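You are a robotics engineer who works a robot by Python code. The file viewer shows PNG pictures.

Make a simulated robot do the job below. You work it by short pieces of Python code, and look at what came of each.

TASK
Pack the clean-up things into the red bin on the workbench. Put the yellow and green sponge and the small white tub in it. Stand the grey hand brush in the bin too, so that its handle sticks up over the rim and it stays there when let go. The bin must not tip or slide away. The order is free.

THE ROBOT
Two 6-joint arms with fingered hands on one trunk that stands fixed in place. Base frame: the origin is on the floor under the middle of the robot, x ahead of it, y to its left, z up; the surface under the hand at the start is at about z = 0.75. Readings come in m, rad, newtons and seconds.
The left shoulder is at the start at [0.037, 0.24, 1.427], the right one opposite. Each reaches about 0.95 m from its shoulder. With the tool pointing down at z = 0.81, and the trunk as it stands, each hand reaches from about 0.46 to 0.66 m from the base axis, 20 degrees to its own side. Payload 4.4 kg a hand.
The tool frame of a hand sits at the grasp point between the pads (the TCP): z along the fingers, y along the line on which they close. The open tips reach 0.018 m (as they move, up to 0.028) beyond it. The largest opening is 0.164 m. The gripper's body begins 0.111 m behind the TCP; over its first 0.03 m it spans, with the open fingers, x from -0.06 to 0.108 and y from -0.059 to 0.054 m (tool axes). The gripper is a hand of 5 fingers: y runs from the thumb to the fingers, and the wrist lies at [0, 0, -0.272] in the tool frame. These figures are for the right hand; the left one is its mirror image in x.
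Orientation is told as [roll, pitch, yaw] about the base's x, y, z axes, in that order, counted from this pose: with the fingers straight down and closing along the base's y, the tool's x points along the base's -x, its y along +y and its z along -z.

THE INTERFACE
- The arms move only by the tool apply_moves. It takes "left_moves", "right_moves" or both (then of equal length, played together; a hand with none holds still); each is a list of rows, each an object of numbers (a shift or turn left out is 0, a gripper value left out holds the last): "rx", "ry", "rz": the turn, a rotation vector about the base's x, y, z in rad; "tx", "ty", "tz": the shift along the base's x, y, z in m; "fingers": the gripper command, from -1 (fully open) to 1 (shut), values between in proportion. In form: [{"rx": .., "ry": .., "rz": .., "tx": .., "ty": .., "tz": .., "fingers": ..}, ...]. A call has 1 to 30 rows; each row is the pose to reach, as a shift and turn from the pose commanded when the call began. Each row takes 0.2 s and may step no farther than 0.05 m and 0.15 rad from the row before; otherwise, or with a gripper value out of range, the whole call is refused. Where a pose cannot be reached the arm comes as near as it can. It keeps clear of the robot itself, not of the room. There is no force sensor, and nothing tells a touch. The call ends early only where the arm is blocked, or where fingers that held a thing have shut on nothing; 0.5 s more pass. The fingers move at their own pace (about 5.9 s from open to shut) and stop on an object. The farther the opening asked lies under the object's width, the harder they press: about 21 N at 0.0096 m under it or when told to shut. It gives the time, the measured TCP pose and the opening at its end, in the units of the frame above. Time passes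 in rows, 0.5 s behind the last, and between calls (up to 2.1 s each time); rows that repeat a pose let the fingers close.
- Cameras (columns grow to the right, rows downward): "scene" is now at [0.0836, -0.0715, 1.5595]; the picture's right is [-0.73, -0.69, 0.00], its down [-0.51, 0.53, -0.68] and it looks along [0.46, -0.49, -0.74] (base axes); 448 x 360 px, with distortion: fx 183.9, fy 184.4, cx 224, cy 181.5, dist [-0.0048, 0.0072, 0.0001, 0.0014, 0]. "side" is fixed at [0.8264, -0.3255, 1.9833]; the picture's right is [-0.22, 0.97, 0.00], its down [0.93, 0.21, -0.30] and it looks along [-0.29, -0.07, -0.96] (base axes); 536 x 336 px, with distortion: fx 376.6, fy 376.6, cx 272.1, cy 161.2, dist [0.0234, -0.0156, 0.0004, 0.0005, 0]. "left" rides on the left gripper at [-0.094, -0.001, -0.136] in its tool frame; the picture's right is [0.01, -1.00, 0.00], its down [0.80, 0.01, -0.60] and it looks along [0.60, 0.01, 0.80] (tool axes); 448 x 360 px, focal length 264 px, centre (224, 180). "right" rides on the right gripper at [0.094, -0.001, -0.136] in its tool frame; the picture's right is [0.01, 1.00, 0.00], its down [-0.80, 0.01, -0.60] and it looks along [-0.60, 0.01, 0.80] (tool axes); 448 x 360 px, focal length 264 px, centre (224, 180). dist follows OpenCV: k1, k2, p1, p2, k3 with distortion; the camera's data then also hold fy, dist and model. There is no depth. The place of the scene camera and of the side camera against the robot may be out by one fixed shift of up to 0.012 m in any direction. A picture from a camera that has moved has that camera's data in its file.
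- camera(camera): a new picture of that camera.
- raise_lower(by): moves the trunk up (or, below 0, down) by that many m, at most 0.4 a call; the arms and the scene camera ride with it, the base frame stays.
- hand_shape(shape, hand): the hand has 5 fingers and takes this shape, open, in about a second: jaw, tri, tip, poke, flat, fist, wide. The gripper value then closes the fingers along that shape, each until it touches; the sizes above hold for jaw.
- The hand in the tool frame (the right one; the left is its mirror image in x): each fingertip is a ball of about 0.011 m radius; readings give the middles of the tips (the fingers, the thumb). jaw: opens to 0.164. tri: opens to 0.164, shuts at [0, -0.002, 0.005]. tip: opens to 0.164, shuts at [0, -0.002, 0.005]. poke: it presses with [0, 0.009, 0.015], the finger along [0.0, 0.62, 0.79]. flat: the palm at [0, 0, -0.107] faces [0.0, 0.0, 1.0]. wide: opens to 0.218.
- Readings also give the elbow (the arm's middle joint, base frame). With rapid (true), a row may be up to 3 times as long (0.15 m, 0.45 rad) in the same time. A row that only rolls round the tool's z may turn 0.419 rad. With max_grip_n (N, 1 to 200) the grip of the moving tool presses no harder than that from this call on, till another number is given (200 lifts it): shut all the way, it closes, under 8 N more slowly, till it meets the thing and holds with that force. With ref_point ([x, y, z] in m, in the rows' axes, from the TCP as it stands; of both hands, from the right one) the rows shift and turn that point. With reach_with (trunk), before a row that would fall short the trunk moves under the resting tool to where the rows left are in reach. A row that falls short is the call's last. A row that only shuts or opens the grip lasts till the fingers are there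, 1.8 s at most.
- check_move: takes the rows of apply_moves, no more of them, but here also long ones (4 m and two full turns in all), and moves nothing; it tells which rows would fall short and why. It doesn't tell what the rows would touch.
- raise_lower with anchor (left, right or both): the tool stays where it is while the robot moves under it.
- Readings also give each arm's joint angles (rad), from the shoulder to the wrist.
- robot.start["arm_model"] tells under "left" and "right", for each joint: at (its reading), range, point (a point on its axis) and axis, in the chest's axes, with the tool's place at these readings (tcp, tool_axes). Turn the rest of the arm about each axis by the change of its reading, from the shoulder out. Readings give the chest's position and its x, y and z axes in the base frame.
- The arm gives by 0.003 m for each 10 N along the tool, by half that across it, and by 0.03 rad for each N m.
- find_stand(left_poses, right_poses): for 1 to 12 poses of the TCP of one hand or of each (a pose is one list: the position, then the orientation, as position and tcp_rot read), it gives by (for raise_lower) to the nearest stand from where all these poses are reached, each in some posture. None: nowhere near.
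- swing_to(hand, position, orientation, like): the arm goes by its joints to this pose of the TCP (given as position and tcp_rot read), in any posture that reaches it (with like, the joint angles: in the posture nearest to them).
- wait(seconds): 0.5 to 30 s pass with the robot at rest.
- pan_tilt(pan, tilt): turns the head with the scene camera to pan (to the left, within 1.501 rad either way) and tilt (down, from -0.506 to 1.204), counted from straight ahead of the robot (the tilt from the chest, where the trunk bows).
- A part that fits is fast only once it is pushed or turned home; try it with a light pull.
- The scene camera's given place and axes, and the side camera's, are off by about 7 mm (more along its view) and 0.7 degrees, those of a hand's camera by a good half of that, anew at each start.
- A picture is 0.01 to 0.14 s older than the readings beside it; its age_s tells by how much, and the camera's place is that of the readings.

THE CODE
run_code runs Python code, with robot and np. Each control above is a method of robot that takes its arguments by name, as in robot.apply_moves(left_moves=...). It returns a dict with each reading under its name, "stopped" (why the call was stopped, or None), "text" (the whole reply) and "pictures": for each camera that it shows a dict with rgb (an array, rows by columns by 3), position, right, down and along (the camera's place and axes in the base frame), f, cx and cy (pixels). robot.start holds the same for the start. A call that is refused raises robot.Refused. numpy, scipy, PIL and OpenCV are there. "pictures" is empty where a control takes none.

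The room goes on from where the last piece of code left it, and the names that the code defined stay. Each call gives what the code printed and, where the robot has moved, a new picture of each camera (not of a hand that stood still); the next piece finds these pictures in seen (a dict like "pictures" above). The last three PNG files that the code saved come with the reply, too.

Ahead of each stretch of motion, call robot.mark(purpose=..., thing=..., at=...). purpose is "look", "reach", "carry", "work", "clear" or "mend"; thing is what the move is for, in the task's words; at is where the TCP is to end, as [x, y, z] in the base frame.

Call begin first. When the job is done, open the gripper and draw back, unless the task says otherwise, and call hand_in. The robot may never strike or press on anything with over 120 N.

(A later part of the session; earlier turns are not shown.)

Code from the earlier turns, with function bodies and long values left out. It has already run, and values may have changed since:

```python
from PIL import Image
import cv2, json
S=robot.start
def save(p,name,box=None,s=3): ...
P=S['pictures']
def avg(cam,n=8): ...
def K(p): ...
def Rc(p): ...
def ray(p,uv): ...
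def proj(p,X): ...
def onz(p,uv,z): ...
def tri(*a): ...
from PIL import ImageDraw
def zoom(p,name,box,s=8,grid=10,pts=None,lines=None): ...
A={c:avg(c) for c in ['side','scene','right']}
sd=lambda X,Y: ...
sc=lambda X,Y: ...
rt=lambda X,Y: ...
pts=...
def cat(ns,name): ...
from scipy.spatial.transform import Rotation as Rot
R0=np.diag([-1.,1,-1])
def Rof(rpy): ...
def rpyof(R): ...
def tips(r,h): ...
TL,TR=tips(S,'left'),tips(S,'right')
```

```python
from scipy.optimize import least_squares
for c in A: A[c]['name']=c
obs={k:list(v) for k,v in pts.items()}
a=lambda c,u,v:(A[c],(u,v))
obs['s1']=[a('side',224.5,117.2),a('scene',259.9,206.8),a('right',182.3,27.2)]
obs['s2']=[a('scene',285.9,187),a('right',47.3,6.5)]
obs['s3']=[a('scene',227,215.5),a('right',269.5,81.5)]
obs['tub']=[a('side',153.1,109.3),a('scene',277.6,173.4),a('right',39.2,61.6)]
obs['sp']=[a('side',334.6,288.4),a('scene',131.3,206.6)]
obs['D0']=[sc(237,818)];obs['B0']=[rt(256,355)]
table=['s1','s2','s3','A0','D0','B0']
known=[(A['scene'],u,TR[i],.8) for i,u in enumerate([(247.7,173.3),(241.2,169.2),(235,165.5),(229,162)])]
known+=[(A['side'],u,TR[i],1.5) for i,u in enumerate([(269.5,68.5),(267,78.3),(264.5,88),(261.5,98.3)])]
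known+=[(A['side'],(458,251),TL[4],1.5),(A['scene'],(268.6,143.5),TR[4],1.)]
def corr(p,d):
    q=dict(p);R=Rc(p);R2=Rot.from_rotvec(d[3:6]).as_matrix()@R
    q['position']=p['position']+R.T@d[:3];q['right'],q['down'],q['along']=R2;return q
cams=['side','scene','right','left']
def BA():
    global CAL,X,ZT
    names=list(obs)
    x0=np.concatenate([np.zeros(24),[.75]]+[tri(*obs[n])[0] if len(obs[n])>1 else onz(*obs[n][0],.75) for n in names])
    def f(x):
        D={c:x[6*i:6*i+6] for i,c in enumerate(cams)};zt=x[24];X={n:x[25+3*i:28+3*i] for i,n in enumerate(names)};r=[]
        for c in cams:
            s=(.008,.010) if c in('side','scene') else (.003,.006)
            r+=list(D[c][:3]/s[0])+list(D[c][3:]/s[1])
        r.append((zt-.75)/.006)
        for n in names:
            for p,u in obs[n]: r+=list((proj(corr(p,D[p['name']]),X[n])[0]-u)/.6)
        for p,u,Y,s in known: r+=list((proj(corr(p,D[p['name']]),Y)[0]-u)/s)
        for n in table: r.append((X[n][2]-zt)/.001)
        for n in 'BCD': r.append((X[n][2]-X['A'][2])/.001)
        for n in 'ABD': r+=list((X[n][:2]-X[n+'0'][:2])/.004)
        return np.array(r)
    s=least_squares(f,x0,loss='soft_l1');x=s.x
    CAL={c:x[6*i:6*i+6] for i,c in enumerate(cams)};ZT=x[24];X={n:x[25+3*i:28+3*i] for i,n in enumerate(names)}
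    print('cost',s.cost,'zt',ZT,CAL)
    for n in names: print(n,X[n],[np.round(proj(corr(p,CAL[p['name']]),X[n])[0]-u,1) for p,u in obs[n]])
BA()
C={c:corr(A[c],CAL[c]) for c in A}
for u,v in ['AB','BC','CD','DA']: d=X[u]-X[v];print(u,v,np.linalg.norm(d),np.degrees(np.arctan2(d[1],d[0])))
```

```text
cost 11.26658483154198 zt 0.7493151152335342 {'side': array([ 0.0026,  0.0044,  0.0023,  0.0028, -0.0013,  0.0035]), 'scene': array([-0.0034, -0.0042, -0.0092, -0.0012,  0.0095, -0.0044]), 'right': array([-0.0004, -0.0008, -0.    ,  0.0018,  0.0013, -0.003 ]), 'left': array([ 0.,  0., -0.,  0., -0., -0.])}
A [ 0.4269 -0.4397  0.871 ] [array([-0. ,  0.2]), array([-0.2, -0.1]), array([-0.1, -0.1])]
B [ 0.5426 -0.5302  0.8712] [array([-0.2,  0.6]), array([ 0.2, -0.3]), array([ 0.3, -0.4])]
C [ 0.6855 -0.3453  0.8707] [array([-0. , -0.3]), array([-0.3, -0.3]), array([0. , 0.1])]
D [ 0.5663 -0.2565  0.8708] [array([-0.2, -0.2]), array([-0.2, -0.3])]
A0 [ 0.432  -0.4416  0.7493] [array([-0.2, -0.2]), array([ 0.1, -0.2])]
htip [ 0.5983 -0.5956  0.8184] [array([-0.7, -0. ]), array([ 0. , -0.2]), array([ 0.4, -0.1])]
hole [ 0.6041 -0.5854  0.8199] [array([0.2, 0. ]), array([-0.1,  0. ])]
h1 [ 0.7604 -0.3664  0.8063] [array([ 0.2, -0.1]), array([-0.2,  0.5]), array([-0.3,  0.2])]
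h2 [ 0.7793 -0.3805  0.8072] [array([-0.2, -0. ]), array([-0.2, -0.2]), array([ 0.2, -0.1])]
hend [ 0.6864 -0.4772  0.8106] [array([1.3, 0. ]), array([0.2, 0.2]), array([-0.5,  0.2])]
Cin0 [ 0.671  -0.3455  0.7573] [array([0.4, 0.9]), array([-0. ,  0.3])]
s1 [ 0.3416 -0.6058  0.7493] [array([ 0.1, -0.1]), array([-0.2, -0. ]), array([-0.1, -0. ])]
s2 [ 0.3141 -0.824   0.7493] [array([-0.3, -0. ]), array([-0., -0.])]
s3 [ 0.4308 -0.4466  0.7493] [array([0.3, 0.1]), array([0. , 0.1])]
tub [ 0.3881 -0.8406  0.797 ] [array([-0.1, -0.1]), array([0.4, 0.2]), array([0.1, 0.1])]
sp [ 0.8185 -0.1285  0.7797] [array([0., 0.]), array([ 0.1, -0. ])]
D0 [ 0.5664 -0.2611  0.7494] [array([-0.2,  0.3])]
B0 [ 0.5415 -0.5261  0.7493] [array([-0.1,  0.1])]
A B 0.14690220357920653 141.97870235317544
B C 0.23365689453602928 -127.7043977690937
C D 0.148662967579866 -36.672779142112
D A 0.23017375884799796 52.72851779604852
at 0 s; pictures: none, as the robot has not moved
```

```python
z8=lambda X,Y:(X/8+190-.5,Y/8+125-.5)
z6=lambda X,Y:(X/6+185-.5,Y/6+75-.5)
BC=np.mean([X[n] for n in 'ABCD'],0);BC[2]=0
ang=np.radians(52.5);U=np.array([np.cos(ang),np.sin(ang),0]);V=np.array([-U[1],U[0],0]);Z=np.array([0,0,1.])
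tob=lambda P:np.array([(P-BC)@U,(P-BC)@V,P[2]])
fromb=lambda u,v,z:BC+u*U+v*V+z*Z
print(BC)
print('sponge')
sp=[onz(C['side'],(x/12+305-.5,y/12+260-.5),.78) for x,y in [(368,106),(574,455),(355,588),(150,240)]]
for i in range(4): d=sp[i]-sp[i-1];print(sp[i],np.linalg.norm(d),np.degrees(np.arctan2(d[1],d[0])))
print('tub')
for x,y in [(105,200),(240,75),(365,190),(230,322)]:
    q=onz(C['side'],(x/10+130-.5,y/10+90-.5),.797);print(q,np.linalg.norm(q-X['tub']))
for x,y in [(1060,190),(1170,77),(1413,310),(1295,425)]:
    q=onz(C['right'],((x-1000)/6-.5,y/6+20-.5),.797);print(q,np.linalg.norm(q-X['tub']))
print('brush')
for n,(x,y),z in [('tip',(117,457),.815),('hl',(109,482),.812),('hr',(146,457),.812),('hl2',(290,718),.806),('hr2',(326,688),.806),('hd1',(274,725),.806),('hd2',(335,675),.806),('m1',(445,950),.806),('m2',(512,895),.806),('e1',(535,1047),.806),('e2',(582,1006),.806),('b1',(505,1063),.75),('b2',(598,985),.75),('b3',(285,775),.75),('b4',(375,695),.75)]:
    print(n,tob(onz(C['side'],z8(x,y),z)))
print('low wall',tob(tri((C['side'],z8(330,348)),(C['right'],z6(268,437)))[0]),tob(tri((C['side'],z8(578,165)),(C['right'],z6(540,135)))[0]))
print('floor',tob(onz(C['side'],z8(595,217),.754)),tob(onz(C['side'],z8(905,575),.754)),tob(onz(C['side'],z8(362,397),.754)),tob(onz(C['right'],z6(695,655),.754)),tob(onz(C['right'],z6(312,397),.754)))
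print('lip',[tob(onz(C['right'],z6(x,y),.871)) for x,y in [(575,203),(607,170),(757,850),(925,722),(763,884),(930,745)]])
for n in 'ABCD': print(tob(X[n]))
th=np.linspace(0,2*np.pi,40)
circ=lambda c,r,z:np.c_[c[0]+r*np.cos(th),c[1]+r*np.sin(th),z+0*th]
L=[circ(X['tub'],.043,.797),circ(X['tub'],.035,.75)]
zoom(C['side'],'t1.png',(130,90,180,140),10,lines=L);zoom(C['scene'],'t2.png',(265,163,290,188),20,lines=L);zoom(C['right'],'t3.png',(0,20,83,103),6,lines=L)
cat(['t1.png','t2.png','t3.png'],'c.png')
save(A['scene'],'a.png',None,3)
zoom(C['side'],'b.png',(50,0,250,130),6)
```

```text
[ 0.5553 -0.3929  0.    ]
sponge
[ 0.7609 -0.1372  0.78  ] 0.06540159105973273 133.00996730170334
[ 0.8313 -0.0725  0.78  ] 0.09557411435420218 42.59117482843565
[ 0.8742 -0.1201  0.78  ] 0.06404836054075658 -47.9734287738619
[ 0.8055 -0.185   0.78  ] 0.09447465534026278 -136.58728071405795
tub
[ 0.3994 -0.8832  0.797 ] 0.04401691506878593
[ 0.344  -0.8533  0.797 ] 0.0459266031864241
[ 0.3755 -0.7982  0.797 ] 0.04426715286968644
[ 0.4325 -0.8275  0.797 ] 0.04632856349578507
[ 0.3725 -0.8823  0.797 ] 0.04446485920049549
[ 0.3452 -0.8409  0.797 ] 0.04284783754597869
[ 0.4027 -0.7976  0.797 ] 0.0453870452466793
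[ 0.4354 -0.8434  0.797 ] 0.047375652475578005
brush
tip [-0.1352 -0.1564  0.815 ]
hl [-0.1299 -0.1649  0.812 ]
hr [-0.1288 -0.1475  0.812 ]
hl2 [-0.0107 -0.1662  0.806 ]
hr2 [-0.0111 -0.1482  0.806 ]
hd1 [-0.0125 -0.1727  0.806 ]
hd2 [-0.013  -0.1424  0.806 ]
m1 [ 0.0973 -0.1742  0.806 ]
m2 [ 0.0974 -0.1416  0.806 ]
e1 [ 0.1471 -0.1701  0.806 ]
e2 [ 0.1467 -0.1469  0.806 ]
b1 [ 0.1408 -0.1828  0.75  ]
b2 [ 0.1407 -0.1355  0.75  ]
b3 [-0.0047 -0.1815  0.75  ]
b4 [-0.0073 -0.1332  0.75  ]
low wall [-0.1157 -0.0636  0.8193] [-0.1146  0.0615  0.8168]
floor [-0.1095  0.0656  0.754 ] [0.0929 0.0667 0.754 ] [-0.1096 -0.0605  0.754 ] [ 0.11   -0.0636  0.754 ] [-0.0889 -0.0687  0.754 ]
lip [array([-0.1153,  0.0622,  0.871 ]), array([-0.1151,  0.0734,  0.871 ]), array([ 0.1018, -0.0642,  0.871 ]), array([0.1004, 0.0081, 0.871 ]), array([ 0.1164, -0.074 ,  0.871 ]), array([0.1098, 0.0029, 0.871 ])]
[-0.1153  0.0734  0.871 ]
[-0.1166 -0.0735  0.8712]
[ 0.117  -0.0743  0.8707]
[0.1149 0.0743 0.8708]
at 0 s; pictures: c.png, a.png, b.png
```

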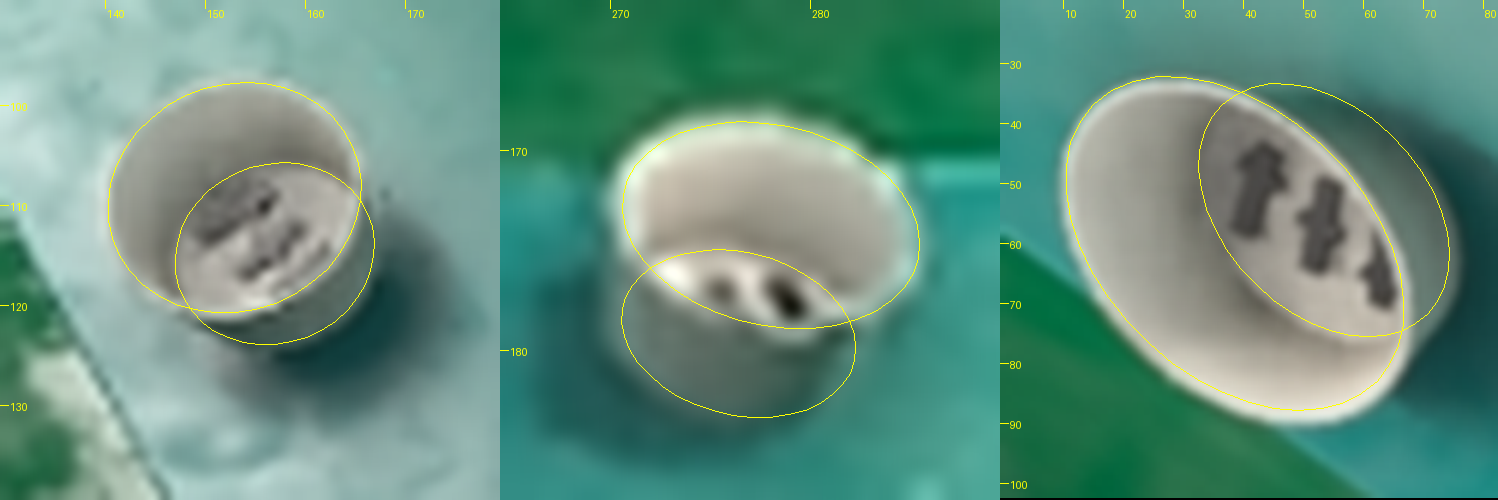

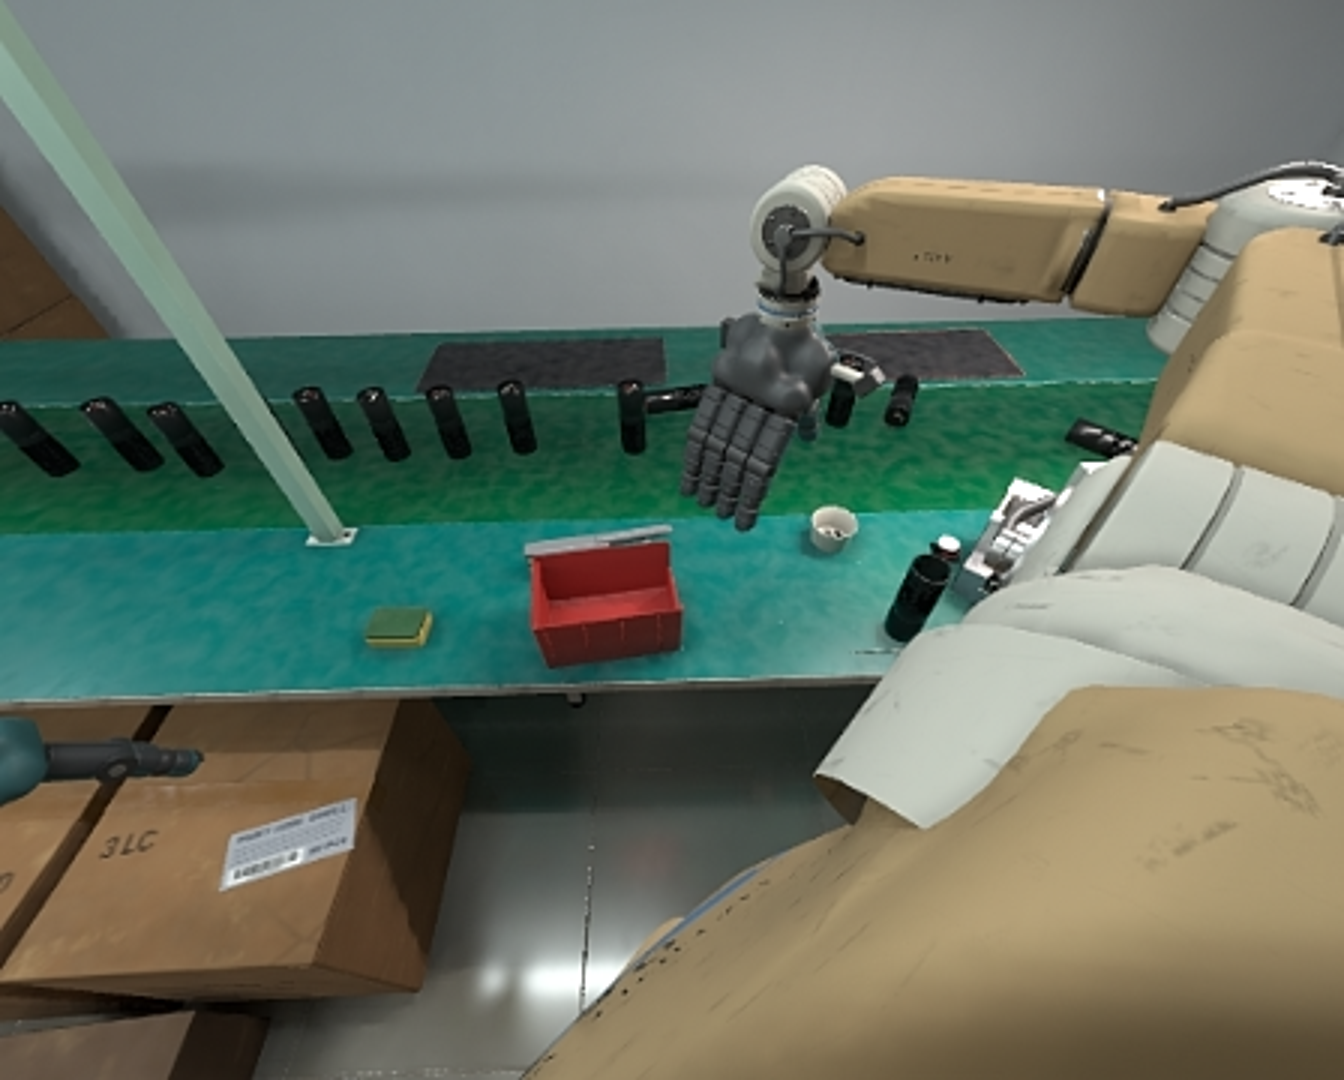

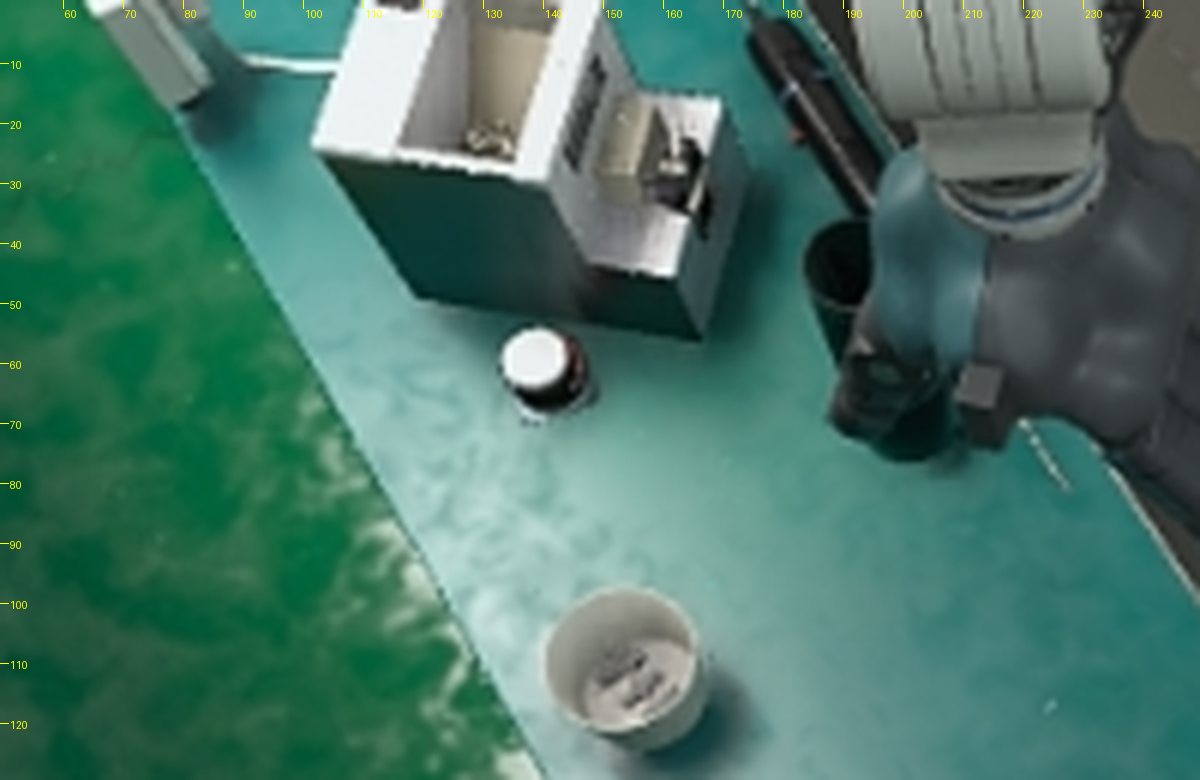

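```python
M=S['arm_model']['right']
Mp=np.array(M['point']);Ma=np.array(M['axis']);Mq=np.array(M['at']);Mr=np.array(M['range'])
J=[0,1,3,4,5,6]
def fk(q,chest,cax):
    R=np.eye(3);t=np.zeros(3);P=[]
    for i in range(7):
        P.append(R@Mp[i]+t)
        if i==2: continue
        Ri=Rot.from_rotvec(Ma[i]/np.linalg.norm(Ma[i])*(q[i]-Mq[i])).as_matrix()
        t=t+R@(Mp[i]-Ri@Mp[i]);R=R@Ri
    Cx=np.array(cax).T
    return chest+Cx@(R@M['tcp']+t),Cx@R@np.array(M['tool_axes']).T,chest+np.array(P)@Cx.T
CH0=np.array(S['chest position']);CAX=np.array(S['chest axes'])
print(fk(S['right_joint angles'],CH0,CAX))
def ik(p,R,q0,dz=0):
    def f(x):
        q=np.zeros(7);q[J]=x;pp,RR,_=fk(q,CH0+[0,0,dz],CAX)
        return np.r_[pp-p,.3*Rot.from_matrix(RR@R.T).as_rotvec()]
    s=least_squares(f,np.clip(np.array(q0)[J],Mr[J,0]+1e-3,Mr[J,1]-1e-3),bounds=(Mr[J,0],Mr[J,1]))
    q=np.zeros(7);q[J]=s.x;return q,np.linalg.norm(s.fun)
def ori(yaw,tilt=0,tdir=0):
    # yaw about z, then lean the wrist by tilt toward azimuth tdir (deg)
    d=np.radians(tdir);ax=np.cross(Z,[np.cos(d),np.sin(d),0])
    return Rot.from_rotvec(ax*np.radians(tilt)).as_matrix()@Rof([0,0,np.radians(yaw)])
def stand(*pr):
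    r=robot.find_stand(right_poses=[list(map(float,p))+list(map(float,rpyof(R))) for p,R in pr]);return r['text']
for t in [0,15,20,25,30,35]: print('sponge',t,stand(([.805,-.135,.785],ori(-137,t,190))))
for t in [0,5,10,15]: print('tub',t,stand(([.388,-.84,.795],ori(-50,t,122))))
for t in [0,5,10,15]: print('brush',t,stand(([.636,-.547,.81],ori(52.5,t,155))))
# finger profile
Rr=Rof(S['right_tcp_rot']);pr=np.array(S['right_position'])
def ontool(p,uv,x,pr,Rr):
    o,r=ray(p,uv);o=Rr.T@(o-pr);r=Rr.T@r;return o+r*(x-o[0])/r[0]
for n,(x,y) in dict(mcp=(365,180),pip=(298,315),dip=(268,455),tip=(252,512)).items():
    print(n,ontool(C['scene'],(x/9+220-.5,y/9+120-.5),.043,pr,Rr))
for n,(x,y) in dict(mcp=(490,265),pip=(625,400),dip=(668,450)).items():
    print(n,ontool(C['side'],(x/8+180-.5,y/8+40-.5),-.043,pr,Rr))
for n,(x,y) in dict(joint=(172,660),jo=(48,700),ji=(297,640),base_o=(68,1000),base_i=(240,1000),dip_o=(140,520),dip_i=(295,520)).items():
    print('thumb',n,ontool(C['right'],(x/3-.5,y/3-.5),.013,pr,Rr))
print('post',onz(C['scene'],(110,179),.75),'bottle',onz(C['scene'],(301,209),.75),onz(C['side'],(141,62),.76))
```

```text
(array([ 0.369 , -0.5318,  1.1353]), array([[-1.0001, -0.0001,  0.0017],
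       [-0.    ,  1.    ,  0.0001],
       [-0.0017,  0.0001, -1.0001]]), array([[ 0.0206, -0.1698,  1.4193],
       [ 0.02  , -0.2418,  1.4194],
       [ 0.0189, -0.3479,  1.4195],
       [ 0.0471, -0.5957,  1.4185],
       [ 0.156 , -0.5953,  1.4147],
       [ 0.3686, -0.5318,  1.4073],
       [ 0.3686, -0.5319,  1.3523]]))
sponge 0 by: None
sponge 15 by: None
sponge 20 by: None
sponge 25 by: -0.5
sponge 30 by: -0.5
sponge 35 by: -0.5
tub 0 by: None
tub 5 by: None
tub 10 by: -0.4
tub 15 by: -0.4
brush 0 by: None
brush 5 by: -0.4
brush 10 by: -0.4
brush 15 by: -0.4
mcp [ 0.043   0.0488 -0.1067]
pip [ 0.043   0.0789 -0.066 ]
dip [ 0.043   0.0863 -0.0037]
tip [0.043  0.0922 0.0224]
mcp [-0.043   0.0477 -0.0994]
pip [-0.043   0.0841 -0.0355]
dip [-0.043   0.0966 -0.0085]
thumb joint [ 0.013  -0.0738 -0.0511]
thumb jo [ 0.013  -0.0869 -0.0589]
thumb ji [ 0.013  -0.0572 -0.0467]
thumb base_o [ 0.013  -0.0604 -0.0977]
thumb base_i [ 0.013  -0.0435 -0.0977]
thumb dip_o [ 0.013  -0.0972 -0.016 ]
thumb dip_i [ 0.013  -0.0693 -0.0156]
post [ 1.1356 -0.1397  0.75  ] bottle [ 0.1742 -0.7438  0.75  ] [ 0.2045 -0.9589  0.76  ]
at 0 s; pictures: scene, side
```

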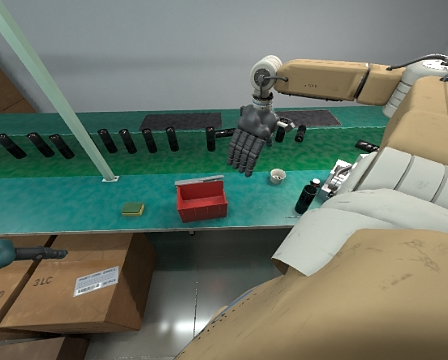

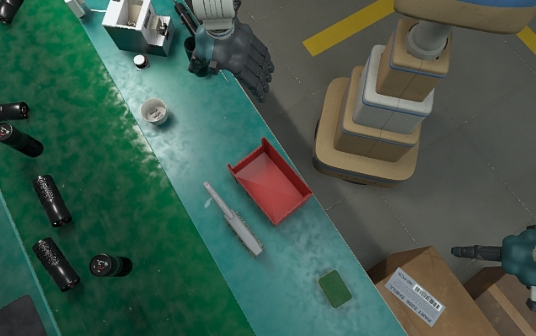

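```python
import time
print('box corner',tri((C['side'],(432,246)),(C['right'],(396,67)),(P['left'],(218,82))))
print('edge',onz(C['side'],(236,79),.75),onz(C['side'],(405,335),.75))
q0=S['right_joint angles']
for t in [20,25,30,35]:
    print(t,[ (dz,round(ik(np.array([.805,-.135,.785]),ori(-137,t,190),[1.4,.1,0,.4,0,1.2,0],dz)[1],3)) for dz in [-.3,-.35,-.4,-.45,-.5]])
t0=time.time()
for z in [1.1,.9,.8,.7,.6,.5]:
    print(z,[(x,stand(([x,-.24,z],ori(0)))[4:]) for x in [.66,.68,.69,.70,.71,.72,.74,.78]])
print(time.time()-t0)
for t in [22,23,24,28,40,50]: print('sponge',t,stand(([.805,-.135,.785],ori(-137,t,190))))
```

```text
box corner (array([0.5192, 0.2703, 0.1638]), [0.1044, 0.1074, 0.0439])
edge [ 0.1866 -0.6047  0.75  ] [0.8989 0.1032 0.75  ]
20 [(-0.3, np.float64(0.001)), (-0.35, np.float64(0.002)), (-0.4, np.float64(0.003)), (-0.45, np.float64(0.002)), (-0.5, np.float64(0.001))]
25 [(-0.3, np.float64(0.014)), (-0.35, np.float64(0.019)), (-0.4, np.float64(0.02)), (-0.45, np.float64(0.019)), (-0.5, np.float64(0.015))]
30 [(-0.3, np.float64(0.03)), (-0.35, np.float64(0.035)), (-0.4, np.float64(0.037)), (-0.45, np.float64(0.036)), (-0.5, np.float64(0.032))]
35 [(-0.3, np.float64(0.045)), (-0.35, np.float64(0.051)), (-0.4, np.float64(0.053)), (-0.45, np.float64(0.053)), (-0.5, np.float64(0.049))]
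1.1 [(0.66, '0.0'), (0.68, 'None'), (0.69, 'None'), (0.7, 'None'), (0.71, 'None'), (0.72, 'None'), (0.74, 'None'), (0.78, 'None')]
0.9 [(0.66, '-0.2'), (0.68, 'None'), (0.69, 'None'), (0.7, 'None'), (0.71, 'None'), (0.72, 'None'), (0.74, 'None'), (0.78, 'None')]
0.8 [(0.66, 'None'), (0.68, '-0.3'), (0.69, 'None'), (0.7, 'None'), (0.71, 'None'), (0.72, 'None'), (0.74, 'None'), (0.78, 'None')]
0.7 [(0.66, '-0.3'), (0.68, 'None'), (0.69, 'None'), (0.7, '-0.4'), (0.71, 'None'), (0.72, 'None'), (0.74, 'None'), (0.78, 'None')]
0.6 [(0.66, '-0.4'), (0.68, '-0.4'), (0.69, 'None'), (0.7, 'None'), (0.71, 'None'), (0.72, '-0.5'), (0.74, 'None'), (0.78, 'None')]
0.5 [(0.66, '-0.5'), (0.68, '-0.5'), (0.69, '-0.5'), (0.7, '-0.5'), (0.71, '-0.5'), (0.72, 'None'), (0.74, 'None'), (0.78, 'None')]
5.669281959533691
sponge 22 by: -0.5
sponge 23 by: -0.5
sponge 24 by: -0.5
sponge 28 by: -0.5
sponge 40 by: -0.6
sponge 50 by: -0.4
at 0 s; pictures: scene, side
```

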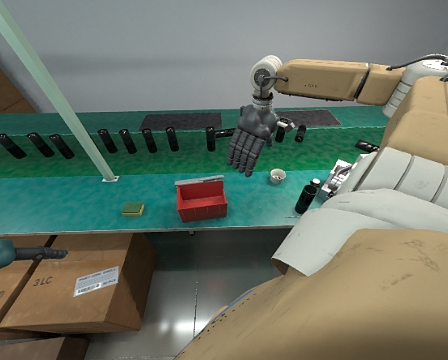

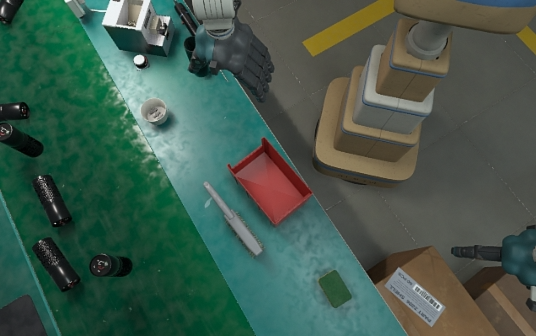

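```python
Mr[3,0]=.2
print('box corner',tri((C['side'],(432,246)),(C['right'],(396,67))),tri((C['side'],(432,246)),(P['left'],(218,82))),tri((C['side'],(432,246)),(C['scene'],(106,331))))
for nm,p,R in [('sponge',[.805,-.135,.785],ori(-137,28,190)),('sponge2',[.805,-.135,.785],ori(43,28,190)),('spongeL',[.815,-.13,.785],ori(-47,26,190)),
               ('binA',fromb(-.04,0,.785),ori(-37.5)),('binB',fromb(-.04,0,.785),ori(142.5)),('binAhi',fromb(-.04,0,.94),ori(-37.5)),
               ('tub',[.388,-.84,.795],ori(-50,10,122)),('brush',[.636,-.547,.81],ori(52.5,5,155)),('start',pr,Rr)]:
    for dz in [-.25,-.3,-.35,-.4]:
        q,e=ik(np.array(p),R,q0,dz);print(nm,dz,q.round(2),round(e,4),fk(q,CH0+[0,0,dz],CAX)[2][3])
save(P['left'],'a.png',None,2)
```

```text
box corner (array([ 0.5444,  0.3559, -0.0053]), [0.0967, 0.0967]) (array([0.5755, 0.254 , 0.4969]), [0.0028, 0.0028]) (array([0.5629, 0.2884, 0.4065]), [0.0005, 0.0005])
sponge -0.25 [ 1.04  0.25  0.    0.2  -1.95  0.64  3.  ] 0.1807 [ 0.3587 -0.2656  1.0274]
sponge -0.3 [ 1.1   0.29  0.    0.2  -1.96  0.74  3.  ] 0.1969 [ 0.3687 -0.2737  1.0021]
sponge -0.35 [ 1.17  0.33  0.    0.2  -1.98  0.84  3.  ] 0.2121 [ 0.3772 -0.2812  0.9788]
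sponge -0.4 [ 1.24  0.37  0.    0.2  -2.01  0.94  3.  ] 0.2262 [ 0.3839 -0.2875  0.957 ]
sponge2 -0.25 [ 1.12  0.13  0.    0.52 -2.86  1.13  0.96] 0.0158 [ 0.3672 -0.2181  1.0451]
sponge2 -0.3 [ 1.11  0.15  0.    0.7  -2.86  1.29  0.99] 0.0154 [ 0.3661 -0.226   0.9917]
sponge2 -0.35 [ 1.14  0.17  0.    0.79 -2.86  1.41  1.02] 0.0125 [ 0.3709 -0.2283  0.9532]
sponge2 -0.4 [ 1.19  0.18  0.    0.84 -2.86  1.5   1.04] 0.0082 [ 0.3779 -0.228   0.9227]
spongeL -0.25 [ 1.29  0.12  0.    0.2  -2.86  0.99  2.53] 0.0054 [ 0.3837 -0.1958  1.1008]
spongeL -0.3 [ 1.27  0.14  0.    0.38 -2.86  1.17  2.55] 0.0102 [ 0.3838 -0.2049  1.0476]
spongeL -0.35 [ 1.25  0.16  0.    0.58 -2.86  1.34  2.58] 0.0092 [ 0.3827 -0.2144  0.9907]
spongeL -0.4 [ 1.29  0.18  0.    0.65 -2.86  1.44  2.6 ] 0.0058 [ 0.3868 -0.2156  0.9563]
binA -0.25 [ 0.52  0.65  0.    1.48 -2.48  1.99  2.33] 0.0 [ 0.2225 -0.4371  0.9464]
binA -0.3 [ 0.54  0.73  0.    1.54 -2.35  2.01  2.38] 0.0179 [ 0.2215 -0.46    0.9175]
binA -0.35 [ 0.54  0.84  0.    1.6  -2.2   2.01  2.45] 0.0358 [ 0.2151 -0.4866  0.8934]
binA -0.4 [ 0.56  0.95  0.    1.66 -2.05  2.01  2.52] 0.0501 [ 0.2087 -0.5105  0.8739]
binB -0.25 [ 0.52  0.65  0.    1.48 -2.48  1.99 -0.81] 0.0 [ 0.2226 -0.4371  0.9464]
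binB -0.3 [ 0.54  0.73  0.    1.54 -2.35  2.01 -0.76] 0.0179 [ 0.2216 -0.46    0.9175]
binB -0.35 [ 0.55  0.84  0.    1.6  -2.2   2.01 -0.69] 0.0358 [ 0.2151 -0.4865  0.8934]
binB -0.4 [ 0.56  0.95  0.    1.66 -2.05  2.01 -0.62] 0.0501 [ 0.2087 -0.5105  0.8739]
binAhi -0.25 [ 0.57  0.96  0.    1.67 -2.04  2.01  2.53] 0.0514 [ 0.2081 -0.5126  1.0271]
binAhi -0.3 [ 0.6   1.06  0.    1.71 -1.91  2.01  2.59] 0.0637 [ 0.2029 -0.531   1.0101]
binAhi -0.35 [ 0.65  1.15  0.    1.73 -1.79  2.01  2.64] 0.0758 [ 0.1981 -0.5445  0.9927]
binAhi -0.4 [ 0.7   1.24  0.    1.73 -1.69  2.01  2.67] 0.0889 [ 0.1929 -0.5538  0.9736]
tub -0.25 [ 0.36  1.24  0.    0.7  -2.09  1.4   1.75] 0.0 [ 0.1316 -0.5681  1.0781]
tub -0.3 [ 0.36  1.31  0.    0.77 -2.04  1.48  1.78] 0.0 [ 0.1235 -0.5763  1.0516]
tub -0.35 [ 0.39  1.37  0.    0.79 -2.02  1.56  1.79] 0.0 [ 0.1219 -0.5808  1.0257]
tub -0.4 [ 0.47  1.42  0.    0.79 -2.03  1.64  1.78] 0.0 [ 0.1266 -0.582   0.9987]
brush -0.25 [ 0.88  0.73  0.    0.74 -2.6   1.67  0.38] 0.0 [ 0.3053 -0.4332  1.0481]
brush -0.3 [ 0.92  0.77  0.    0.8  -2.58  1.77  0.4 ] 0.0 [ 0.3083 -0.4399  1.0155]
brush -0.35 [ 0.98  0.8   0.    0.82 -2.58  1.85  0.4 ] 0.0 [ 0.3144 -0.4432  0.9883]
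brush -0.4 [ 1.07  0.82  0.    0.8  -2.59  1.92  0.39] 0.0 [ 0.3224 -0.4429  0.9658]
start -0.25 [ 0.5   1.74  0.    1.66 -1.31  2.01  1.83] 0.0081 [ 0.0799 -0.5834  1.2516]
start -0.3 [ 0.54  1.84  0.    1.63 -1.24  2.01  1.8 ] 0.0252 [ 0.0645 -0.577   1.2316]
start -0.35 [-0.07  2.47  0.    1.34 -0.68  1.69  1.4 ] 0.0 [ 0.0641 -0.4635  1.3429]
start -0.4 [-0.14  2.56  0.    1.15 -0.58  1.79  1.3 ] 0.0 [ 0.0802 -0.4366  1.3096]
at 0 s; pictures: a.png
```

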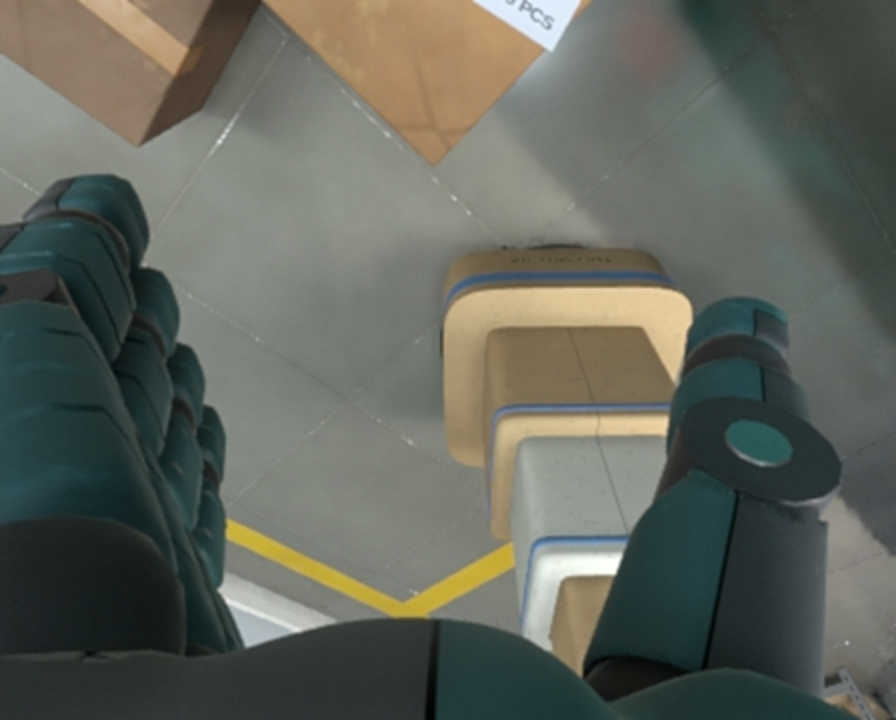

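```python
def rot(ax,deg): return Rot.from_rotvec(np.array(ax,float)/np.linalg.norm(ax)*np.radians(deg)).as_matrix()
qf=np.array([1.1,.2,0,.8,.2,-1.3,0.])
def rep(nm,p,R,dzs,q=qf):
    for dz in dzs:
        best=min([ik(np.array(p),R,np.r_[q[:6],s],dz) for s in(-2,0,2)],key=lambda a:a[1]);qq,e=best
        print(nm,dz,qq.round(2),round(e,4),'elbow',fk(qq,CH0+[0,0,dz],CAX)[2][3].round(3))
rep('sponge',[.815,-.125,.785],ori(-137,28,192),[-.25,-.3,-.35])
rep('sponge31',[.815,-.125,.785],ori(-137,31,192),[-.2,-.25,-.3])
rep('binA',fromb(-.05,0,.8),ori(-37.5),[-.1,-.2])
rep('binAhi',fromb(-.05,0,.94),ori(-37.5),[0,-.1])
rep('binB16',fromb(-.05,0,.8),ori(142.5,16,52.5),[0,-.05,-.1,-.15])
rep('binB22',fromb(-.05,0,.8),ori(142.5,22,52.5),[0,-.05,-.1,-.15])
rep('tub',[.388,-.84,.8],ori(-58,8,122),[-.25,-.3,-.35])
rep('brush',[.636,-.547,.82],ori(52.5,12,215),[-.2,-.25,-.3])
def horiz(az,down,roll=0):
    a=np.radians(az);z=np.array([np.cos(a),np.sin(a),0]);x=Z.copy();y=np.cross(z,x)
    return rot(z,roll)@rot(np.cross(Z,z),down)@np.c_[x,y,z]
for d in [-10,0,30]:
  rep('final%d'%d,fromb(.08,.11 if d<20 else -.06,.97),horiz(-37.5,d),[0.05,0,-.1,-.2,-.3],np.array([.3,0,0,1.8,-1.5,-1.,0]))
```

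```text
sponge -0.25 [ 1.14  0.1   0.    0.5   0.22 -1.1   1.01] 0.0 elbow [ 0.368 -0.206  1.048]
sponge -0.3 [ 1.14  0.12  0.    0.65  0.22 -1.25  1.03] 0.0 elbow [ 0.369 -0.212  1.   ]
sponge -0.35 [ 1.18  0.14  0.    0.72  0.24 -1.36  1.04] 0.0 elbow [ 0.374 -0.215  0.964]
sponge31 -0.2 [ 1.09  0.08  0.    0.42  0.22 -0.93  0.99] 0.0 elbow [ 0.36  -0.204  1.082]
sponge31 -0.25 [ 1.05  0.1   0.    0.65  0.2  -1.12  1.02] 0.0 elbow [ 0.355 -0.213  1.02 ]
sponge31 -0.3 [ 1.07  0.11  0.    0.77  0.21 -1.25  1.04] 0.0 elbow [ 0.359 -0.217  0.977]
binA -0.1 [ 0.42  0.53  0.    1.26  0.51 -1.7  -0.95] 0.0 elbow [ 0.198 -0.407  1.056]
binA -0.2 [ 0.47  0.63  0.    1.45  0.64 -1.92 -0.85] 0.0 elbow [ 0.209 -0.436  0.984]
binAhi 0 [ 0.43  0.57  0.    1.34  0.56 -1.79 -0.91] 0.0 elbow [ 0.201 -0.418  1.166]
binAhi -0.1 [ 0.51  0.68  0.    1.49  0.69 -1.99 -0.81] 0.0 elbow [ 0.217 -0.446  1.1  ]
binB16 0 [ 0.62  0.33  0.    0.69  0.1  -1.48  2.16] 0.0 elbow [ 0.264 -0.331  1.169]
binB16 -0.05 [ 0.57  0.36  0.    0.93  0.12 -1.67  2.16] 0.0 elbow [ 0.248 -0.344  1.11 ]
binB16 -0.1 [ 0.55  0.39  0.    1.09  0.15 -1.82  2.17] 0.0 elbow [ 0.243 -0.356  1.061]
binB16 -0.15 [ 0.56  0.43  0.    1.22  0.19 -1.96  2.18] 0.0 elbow [ 0.245 -0.367  1.019]
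binB22 0 [ 0.73  0.3   0.    0.48 -0.01 -1.44  2.2 ] 0.0 elbow [ 0.293 -0.311  1.191]
binB22 -0.05 [ 0.63  0.32  0.    0.81  0.   -1.67  2.18] 0.0 elbow [ 0.267 -0.326  1.12 ]
binB22 -0.1 [ 0.61  0.35  0.    1.    0.02 -1.84  2.16] 0.0 elbow [ 0.26  -0.337  1.068]
binB22 -0.15 [ 0.61  0.38  0.    1.14  0.05 -1.98  2.15] 0.0 elbow [ 0.26  -0.347  1.022]
tub -0.25 [ 0.45  1.23  0.    0.6   1.01 -1.44 -1.32] 0.0 elbow [ 0.149 -0.564  1.084]
tub -0.3 [ 0.45  1.3   0.    0.68  1.05 -1.52 -1.28] 0.0 elbow [ 0.141 -0.572  1.056]
tub -0.35 [ 0.49  1.35  0.    0.7   1.06 -1.6  -1.27] 0.0 elbow [ 0.14  -0.576  1.029]
brush -0.2 [ 0.83  0.76  0.    0.65  0.76 -1.52 -2.85] 0.0 elbow [ 0.289 -0.448  1.089]
brush -0.25 [ 0.84  0.81  0.    0.75  0.79 -1.63 -2.79] 0.0 elbow [ 0.287 -0.458  1.052]
brush -0.3 [ 0.88  0.85  0.    0.8   0.8  -1.72 -2.76] 0.0 elbow [ 0.29  -0.465  1.02 ]
final-10 0.05 [ 0.01 -0.25  0.    0.96 -2.49 -1.09 -2.34] 0.0 elbow [ 0.054 -0.153  1.127]
final-10 0 [-0.1  -0.31  0.    1.23  0.63  0.93  0.7 ] 0.0 elbow [ 0.019 -0.133  1.082]
final-10 -0.1 [-0.2  -0.4   0.    1.59 -2.53 -0.68 -2.59] 0.0163 elbow [-0.007 -0.104  0.993]
final-10 -0.2 [-0.19 -0.4   0.    1.86 -2.33 -0.46 -2.85] 0.0491 elbow [-0.003 -0.104  0.893]
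final-10 -0.3 [-0.09 -0.4   0.    2.13 -1.49 -0.36  2.5 ] 0.0672 elbow [ 0.023 -0.104  0.792]
final0 0.05 [-0.11 -0.32  0.    1.23 -2.35 -0.83 -2.55] 0.0 elbow [ 0.018 -0.131  1.132]
final0 0 [-0.18 -0.39  0.    1.44 -2.33 -0.7  -2.68] 0.0 elbow [-0.003 -0.107  1.092]
final0 -0.1 [-0.21 -0.4   0.    1.72 -2.16 -0.51 -2.93] 0.0381 elbow [-0.01  -0.104  0.994]
final0 -0.2 [-0.17 -0.4   0.    2.02 -1.47 -0.41  2.59] 0.0653 elbow [ 0.002 -0.104  0.893]
final0 -0.3 [ 0.01 -0.4   0.    2.29 -0.88 -0.7   1.86] 0.0736 elbow [ 0.055 -0.104  0.794]
final30 0.05 [ 0.25  0.02  0.    1.35 -0.82 -0.87  2.62] 0.0 elbow [ 0.139 -0.244  1.133]
final30 0 [ 0.25  0.02  0.    1.5  -0.73 -0.98  2.48] 0.0 elbow [ 0.138 -0.245  1.083]
final30 -0.1 [ 0.31  0.05  0.    1.73 -0.62 -1.22  2.29] 0.0 elbow [ 0.159 -0.253  0.991]
final30 -0.2 [ 0.43  0.12  0.    1.88 -0.54 -1.47  2.17] 0.0 elbow [ 0.204 -0.269  0.913]
final30 -0.3 [ 0.62  0.21  0.    1.95 -0.45 -1.72  2.1 ] 0.0 elbow [ 0.263 -0.291  0.857]
at 0 s; pictures: none, as the robot has not moved
```

```python
SPC=np.array([.818,-.1287,.75]);SA=np.array([np.cos(np.radians(43)),np.sin(np.radians(43)),0]);SB=np.array([SA[1],-SA[0],0])
Rs=ori(-137,27,193)
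def tipsat(w):
    y=w/2+.011; z=.007+.010*(1-((y-.052)/.041)**2)
    return np.array([[x,y,z] for x in(.043,.014,-.014,-.043)]+[[0,-y-.003,z-.004]])
T=tipsat(.065)@Rs.T
print(np.c_[T@SA,T@SB,T[:,2]])
mid=(T[4]+T[2])/2
ps=SPC-mid;ps[2]=.75+.015-T[4,2];print('grasp',ps)
DZ=-.33
pre=ps-Rs[:,2]*.03+Z*.04
qg,e=ik(pre,Rs,[1.14,.12,0,.65,.22,-1.25,1.03],DZ);print(qg,e,ik(ps,Rs,qg,DZ))
qs=np.array(S['right_joint angles'])
pa=fk(qs,CH0,CAX)[0];pb=fk(qg,CH0,CAX)[0];Rp=Rr
for s in np.linspace(0,1,11):
    p,R,PP=fk(qs+(qg-qs)*s,CH0,CAX);d=(pb-pa)/np.linalg.norm(pb-pa)
    print(round(s,1),p,round(np.linalg.norm(np.cross(p-pa,d)),3),round(Rot.from_matrix(R@Rp.T).magnitude(),2));Rp=R
```

```text
[[ 0.0439  0.044   0.012 ]
 [ 0.0173  0.0454  0.0006]
 [-0.0084  0.0467 -0.0104]
 [-0.035   0.0481 -0.0218]
 [ 0.0071 -0.0424 -0.0218]]
grasp [ 0.817  -0.1267  0.7868]
[ 1.2007  0.1686  0.      0.8242  0.2683 -1.5042  1.0563] 7.784271612607574e-10 (array([ 1.1954,  0.1403,  0.    ,  0.6334,  0.2539, -1.3095,  1.0252]), np.float64(2.7592592413687977e-11))
0.0 [ 0.369  -0.5318  1.1353] 0.0 0.0
0.1 [ 0.4876 -0.4512  1.1708] 0.032 0.53
0.2 [ 0.5939 -0.4044  1.2606] 0.12 0.52
0.3 [ 0.675  -0.4071  1.3678] 0.237 0.49
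0.4 [ 0.7327 -0.4521  1.4498] 0.344 0.46
0.5 [ 0.7788 -0.5107  1.4774] 0.41 0.43
0.6 [ 0.823  -0.5447  1.4449] 0.425 0.4
0.7 [ 0.8636 -0.5222  1.3704] 0.387 0.39
0.8 [ 0.886  -0.4322  1.2845] 0.3 0.39
0.9 [ 0.8701 -0.2898  1.2164] 0.167 0.41
1.0 [ 0.8037 -0.1297  1.1835] 0.0 0.44
at 0 s; pictures: none, as the robot has not moved
```

```python
from scipy.optimize import minimize
from scipy.spatial.transform import Slerp
def seg(qa,qb,n=9):
    Q=[fk(qa+(qb-qa)*s,CH0,CAX) for s in np.linspace(0,1,n)];Pp=np.array([q[0] for q in Q]);W=np.array([q[2][5] for q in Q])
    d=Pp[-1]-Pp[0];d/=np.linalg.norm(d)
    return np.linalg.norm(np.diff(Pp,axis=0),axis=1).sum(),np.linalg.norm(np.cross(Pp-Pp[0],d),axis=1).max(),min(Pp[0,2],Pp[-1,2])-Pp[:,2].min(),np.linalg.norm(np.diff(W,axis=0),axis=1).sum()
def cost(x):
    q=np.zeros(7);q[J]=x;p,R,PP=fk(q,CH0,CAX);L,dev,sink,W=seg(q,qg)
    return np.linalg.norm(p-pa)+L+.5*(W+np.linalg.norm(PP[5]-[.369,-.532,1.407]))+.1*Rot.from_matrix(R@Rr.T).magnitude()+.1*np.linalg.norm(q-qg)+.05*np.linalg.norm(q-qs)+50*max(0,dev-.15)**2*10+500*max(0,sink-.02)**2
b=[tuple(Mr[j]) for j in J];b[4]=(.35,2)
s=minimize(cost,((qs+qg)/2)[J],bounds=b);qm=np.zeros(7);qm[J]=s.x
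pm,Rm,PP=fk(qm,CH0,CAX);print(qm,pm,Rm,PP[3],seg(qm,qg))
for t in np.linspace(0,1,6): print(fk(qm+(qg-qm)*t,CH0,CAX)[0])
fw=lambda w:float(np.clip(1-2*w/.164,-1,1))
cur={'p':np.array(S['right_position']),'R':Rof(S['right_tcp_rot'])}
def mkrows(poses):
    rows=[]
    for p,R,w in poses:
        t=p-cur['p'];r=Rot.from_matrix(R@cur['R'].T).as_rotvec()
        d=dict(zip(['tx','ty','tz','rx','ry','rz'],map(float,np.r_[t,r])))
        if w is not None:d['fingers']=fw(w)
        rows.append(d)
    return rows
def path(wps,ds=.04,dr=.13,start=None):
    p0,R0_=start or (cur['p'],cur['R']);out=[]
    for wp in wps:
        p,R,w=wp[:3];d=wp[3] if len(wp)>3 else ds;p=np.array(p,float)
        rv=Rot.from_matrix(R@R0_.T).as_rotvec()
        n=int(max(1,np.ceil(np.linalg.norm(p-p0)/d),np.ceil(np.linalg.norm(rv)/dr)))
        out+=[(p0+(p-p0)*i/n,Rot.from_rotvec(rv*i/n).as_matrix()@R0_,w) for i in range(1,n+1)]
        p0,R0_=p,R
    return out
def chk(poses): print(len(poses),robot.check_move(right_moves=mkrows(poses))['text'])
Rm=Rot.from_matrix(Rm).as_matrix()
pp=path([(pm,Rm,.10)]);chk(pp)
q=qs
for p,R,w in pp: q,e=ik(p,R,q);print(q.round(2),round(e,3))
```

```text
[ 0.467   0.3055  0.      1.1565 -0.3115  0.35    0.6718] [ 0.7949 -0.2796  1.2091] [[-0.2277 -0.3146  0.9216]
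 [ 0.9737 -0.0866  0.211 ]
 [ 0.0135  0.9453  0.3261]] [ 0.2166 -0.3322  1.1335] (np.float64(0.30345694366642095), np.float64(0.10831352248809313), np.float64(0.02011882634513551), np.float64(0.38735279520460697))
[ 0.7949 -0.2796  1.2091]
[ 0.8594 -0.2951  1.2004]
[ 0.8939 -0.2836  1.1826]
[ 0.8963 -0.2456  1.1669]
[ 0.8655 -0.1895  1.1645]
[ 0.8037 -0.1297  1.1835]
17 every row is in reach
right fingertips at the last pose, as now bent (base frame): [[0.757, -0.243, 1.301], [0.764, -0.272, 1.301], [0.77, -0.299, 1.301], [0.777, -0.327, 1.3], [0.823, -0.27, 1.121]]
[ 0.04  1.49  0.    1.8  -1.57  1.53  1.87] 0.0
[ 0.05  1.47  0.    1.77 -1.51  1.45  1.89] 0.0
[ 0.06  1.45  0.    1.74 -1.46  1.36  1.91] 0.0
[ 0.07  1.42  0.    1.73 -1.43  1.28  1.93] 0.0
[ 0.08  1.38  0.    1.71 -1.4   1.19  1.95] 0.0
[ 0.08  1.33  0.    1.7  -1.38  1.1   1.98] 0.0
[ 0.09  1.27  0.    1.69 -1.38  1.01  2.  ] 0.0
[ 0.11  1.19  0.    1.68 -1.39  0.92  2.02] 0.0
[ 0.12  1.11  0.    1.67 -1.41  0.84  2.04] 0.0
[ 0.14  1.02  0.    1.66 -1.43  0.75  2.04] 0.0
[ 0.17  0.91  0.    1.64 -1.46  0.67  2.04] 0.0
[ 0.2   0.81  0.    1.61 -1.47  0.59  2.01] 0.0
[ 0.23  0.7   0.    1.56 -1.45  0.5   1.95] 0.0
[ 0.28  0.59  0.    1.5  -1.36  0.41  1.82] 0.0
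[ 0.33  0.49  0.    1.41 -1.15  0.34  1.56] 0.0
[ 0.39  0.39  0.    1.3  -0.77  0.31  1.15] 0.0
[ 0.47  0.31  0.    1.16 -0.31  0.35  0.67] 0.0
at 0 s; pictures: scene, side
```

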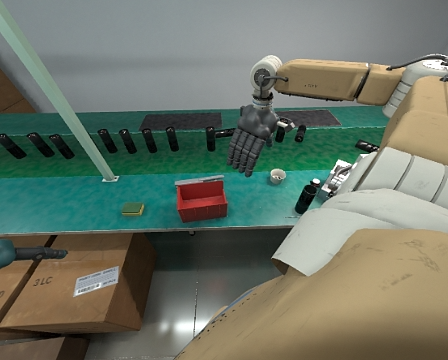

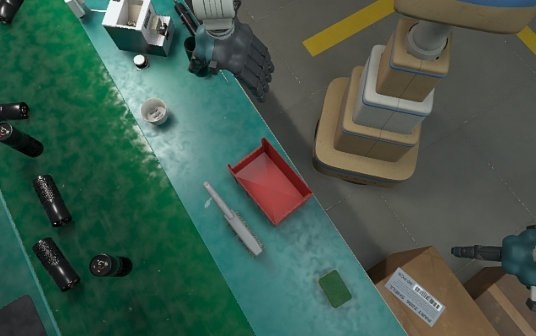

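```python
def cost2(x):
    q=np.zeros(7);q[J]=x;R=fk(q,CH0,CAX)[1]
    return cost(x)+.15*Rot.from_matrix(R@Rr.T).magnitude()+.2*Rot.from_matrix(R@Rs.T).magnitude()
s=minimize(cost2,qm[J],bounds=b);qm[J]=s.x
pm,Rm,PP=fk(qm,CH0,CAX);Rm=Rot.from_matrix(Rm).as_matrix();print(qm,pm,Rm[:,2],seg(qm,qg))
def show(r):
    global last;last=r
    print('t',r['time_s'],'stop',r['stopped'],'p',r['right_position'],'rpy',r['right_tcp_rot'],'w',r['right_width'],'q',r['right_joint angles'],'chest',r['chest position'])
    return r
def sync(r): cur['p']=np.array(r['right_position']);cur['R']=Rof(r['right_tcp_rot'])
def go(poses,**k):
    r=robot.apply_moves(right_moves=mkrows(poses),**k);show(r)
    cur['p'],cur['R']=poses[-1][0],poses[-1][1]
    err=np.array(r['right_position'])-cur['p'];er=Rot.from_matrix(Rof(r['right_tcp_rot'])@cur['R'].T).magnitude()
    print('   err',err,round(er,3))
    if r['stopped'] or np.linalg.norm(err)>.012 or er>.08:
        print(r['text']);sync(r);raise RuntimeError('short')
    return r
def mark(pu,th,at): robot.mark(purpose=pu,thing=th,at=[float(v) for v in at])
pp=path([(pm,Rm,.098)],ds=.048,dr=.145)
c=robot.check_move(right_moves=mkrows(pp))['text'];print(c)
assert 'every row is in reach' in c
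mark('reach','yellow and green sponge',ps)
go(pp)
r=show(robot.swing_to(hand='right',position=list(map(float,pre-Z*DZ)),orientation=list(map(float,rpyof(Rs))),like=list(map(float,qg))));print(r['text']);sync(r)
```

```text
[ 1.0383  0.2699  0.      0.2    -0.3569  0.35    0.754 ] [ 0.9263 -0.2666  1.1347] [ 0.9893  0.139  -0.0452] (np.float64(0.23919667075076603), np.float64(0.021492702065436357), np.float64(0.0), np.float64(0.32228298853433013))
every row is in reach
right fingertips at the last pose, as now bent (base frame): [[0.928, -0.234, 1.234], [0.932, -0.263, 1.23], [0.936, -0.29, 1.226], [0.94, -0.319, 1.222], [0.919, -0.253, 1.041]]
t 4.2 stop None p [0.9266, -0.2651, 1.1298] rpy [1.526, 0.136, -1.439] w 0.0985 q [0.897, 0.267, 0.0, 0.497, -0.572, 0.216, 0.974] chest [0.0127, -0.0007, 1.4183]
   err [ 0.0003  0.0015 -0.0049] 0.002
t 7.3 stop None p [0.8061, -0.1286, 1.1818] rpy [0.246, 0.407, -2.34] w 0.0985 q [1.169, 0.166, 0.0, 0.906, 0.265, -1.545, 1.068] chest [0.0125, -0.0012, 1.4191]
time_s: 7.3
left_position: [0.654, 0.2423, 0.9534]
left_tcp_rot: [-0.001, 0.002, -0.001]
left_width: 0.164
left_shape: jaw
left_fingertips: [[-0.0435, 0.093, 0.0062], [-0.0146, 0.093, 0.0063], [0.0137, 0.0929, 0.0061], [0.0432, 0.0926, 0.0058], [0.0002, -0.0974, 0.0027]]
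left_joint angles: [0.84, 0.204, 0.0, 0.908, 0.236, -1.716, 1.681]
left_elbow: [0.3176, 0.2734, 1.2158]
right_position: [0.8061, -0.1286, 1.1818]
right_tcp_rot: [0.246, 0.407, -2.34]
right_width: 0.0985
right_shape: jaw
right_fingertips: [[0.0431, 0.06, 0.0064], [0.0138, 0.0599, 0.0067], [-0.0139, 0.0602, 0.0069], [-0.0428, 0.0601, 0.0068], [0.0001, -0.0646, 0.0033]]
right_joint angles: [1.169, 0.166, 0.0, 0.906, 0.265, -1.545, 1.068]
right_elbow: [0.3765, -0.2267, 1.3145]
trunk travel left (down, up): [-0.672, 0.07]
chest position: [0.0125, -0.0012, 1.4191]
chest axes: [[1.0, 0.0, -0.0099], [0.0, 1.0, -0.0004], [0.0099, 0.0004, 1.0]]
head pan, tilt: [-0.813, 0.824]
at 7 s; pictures: scene, right, side
```

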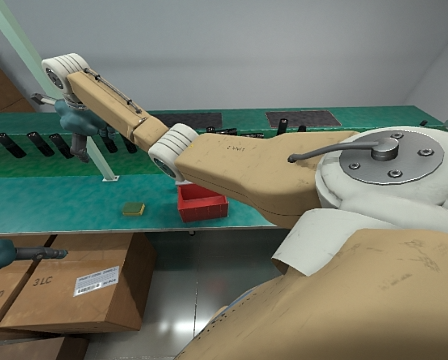

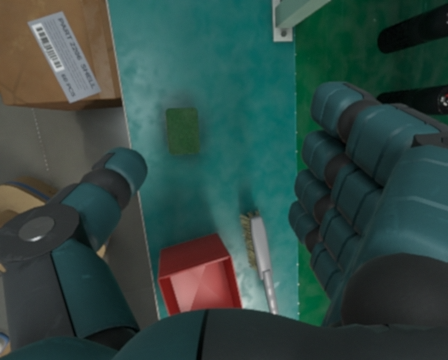

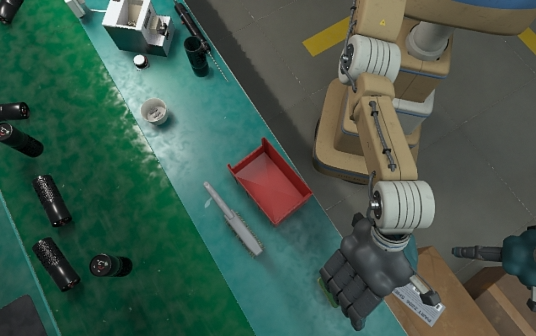

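```python
def cap(c,n=6):
    p=avg(c,n);p['name']=c;return p
cc=lambda p:corr(p,CAL[p['name']])
B1={c:cap(c) for c in['right','side','scene']};r1=last
def binlines():
    L=[]
    for z in(.75,.871): L.append([fromb(u,v,z) for u,v in[(-.116,.074),(.116,.074),(.116,-.074),(-.116,-.074)]])
    L.append([fromb(-.116,.074,.818),fromb(-.116,-.074,.818)])
    return L
zoom(cc(B1['right']),'a.png',(140,195,300,325),7,lines=binlines(),pts=[X['h1'],X['h2'],X['hend']])
zoom(cc(B1['right']),'b.png',(150,95,220,170),10,lines=[sp+sp[:1]])
zoom(cc(B1['side']),'c.png',(300,200,460,336),7,pts=tips(r1,'right'))
```

```text
at 7 s; pictures: a.png, b.png, c.png
```

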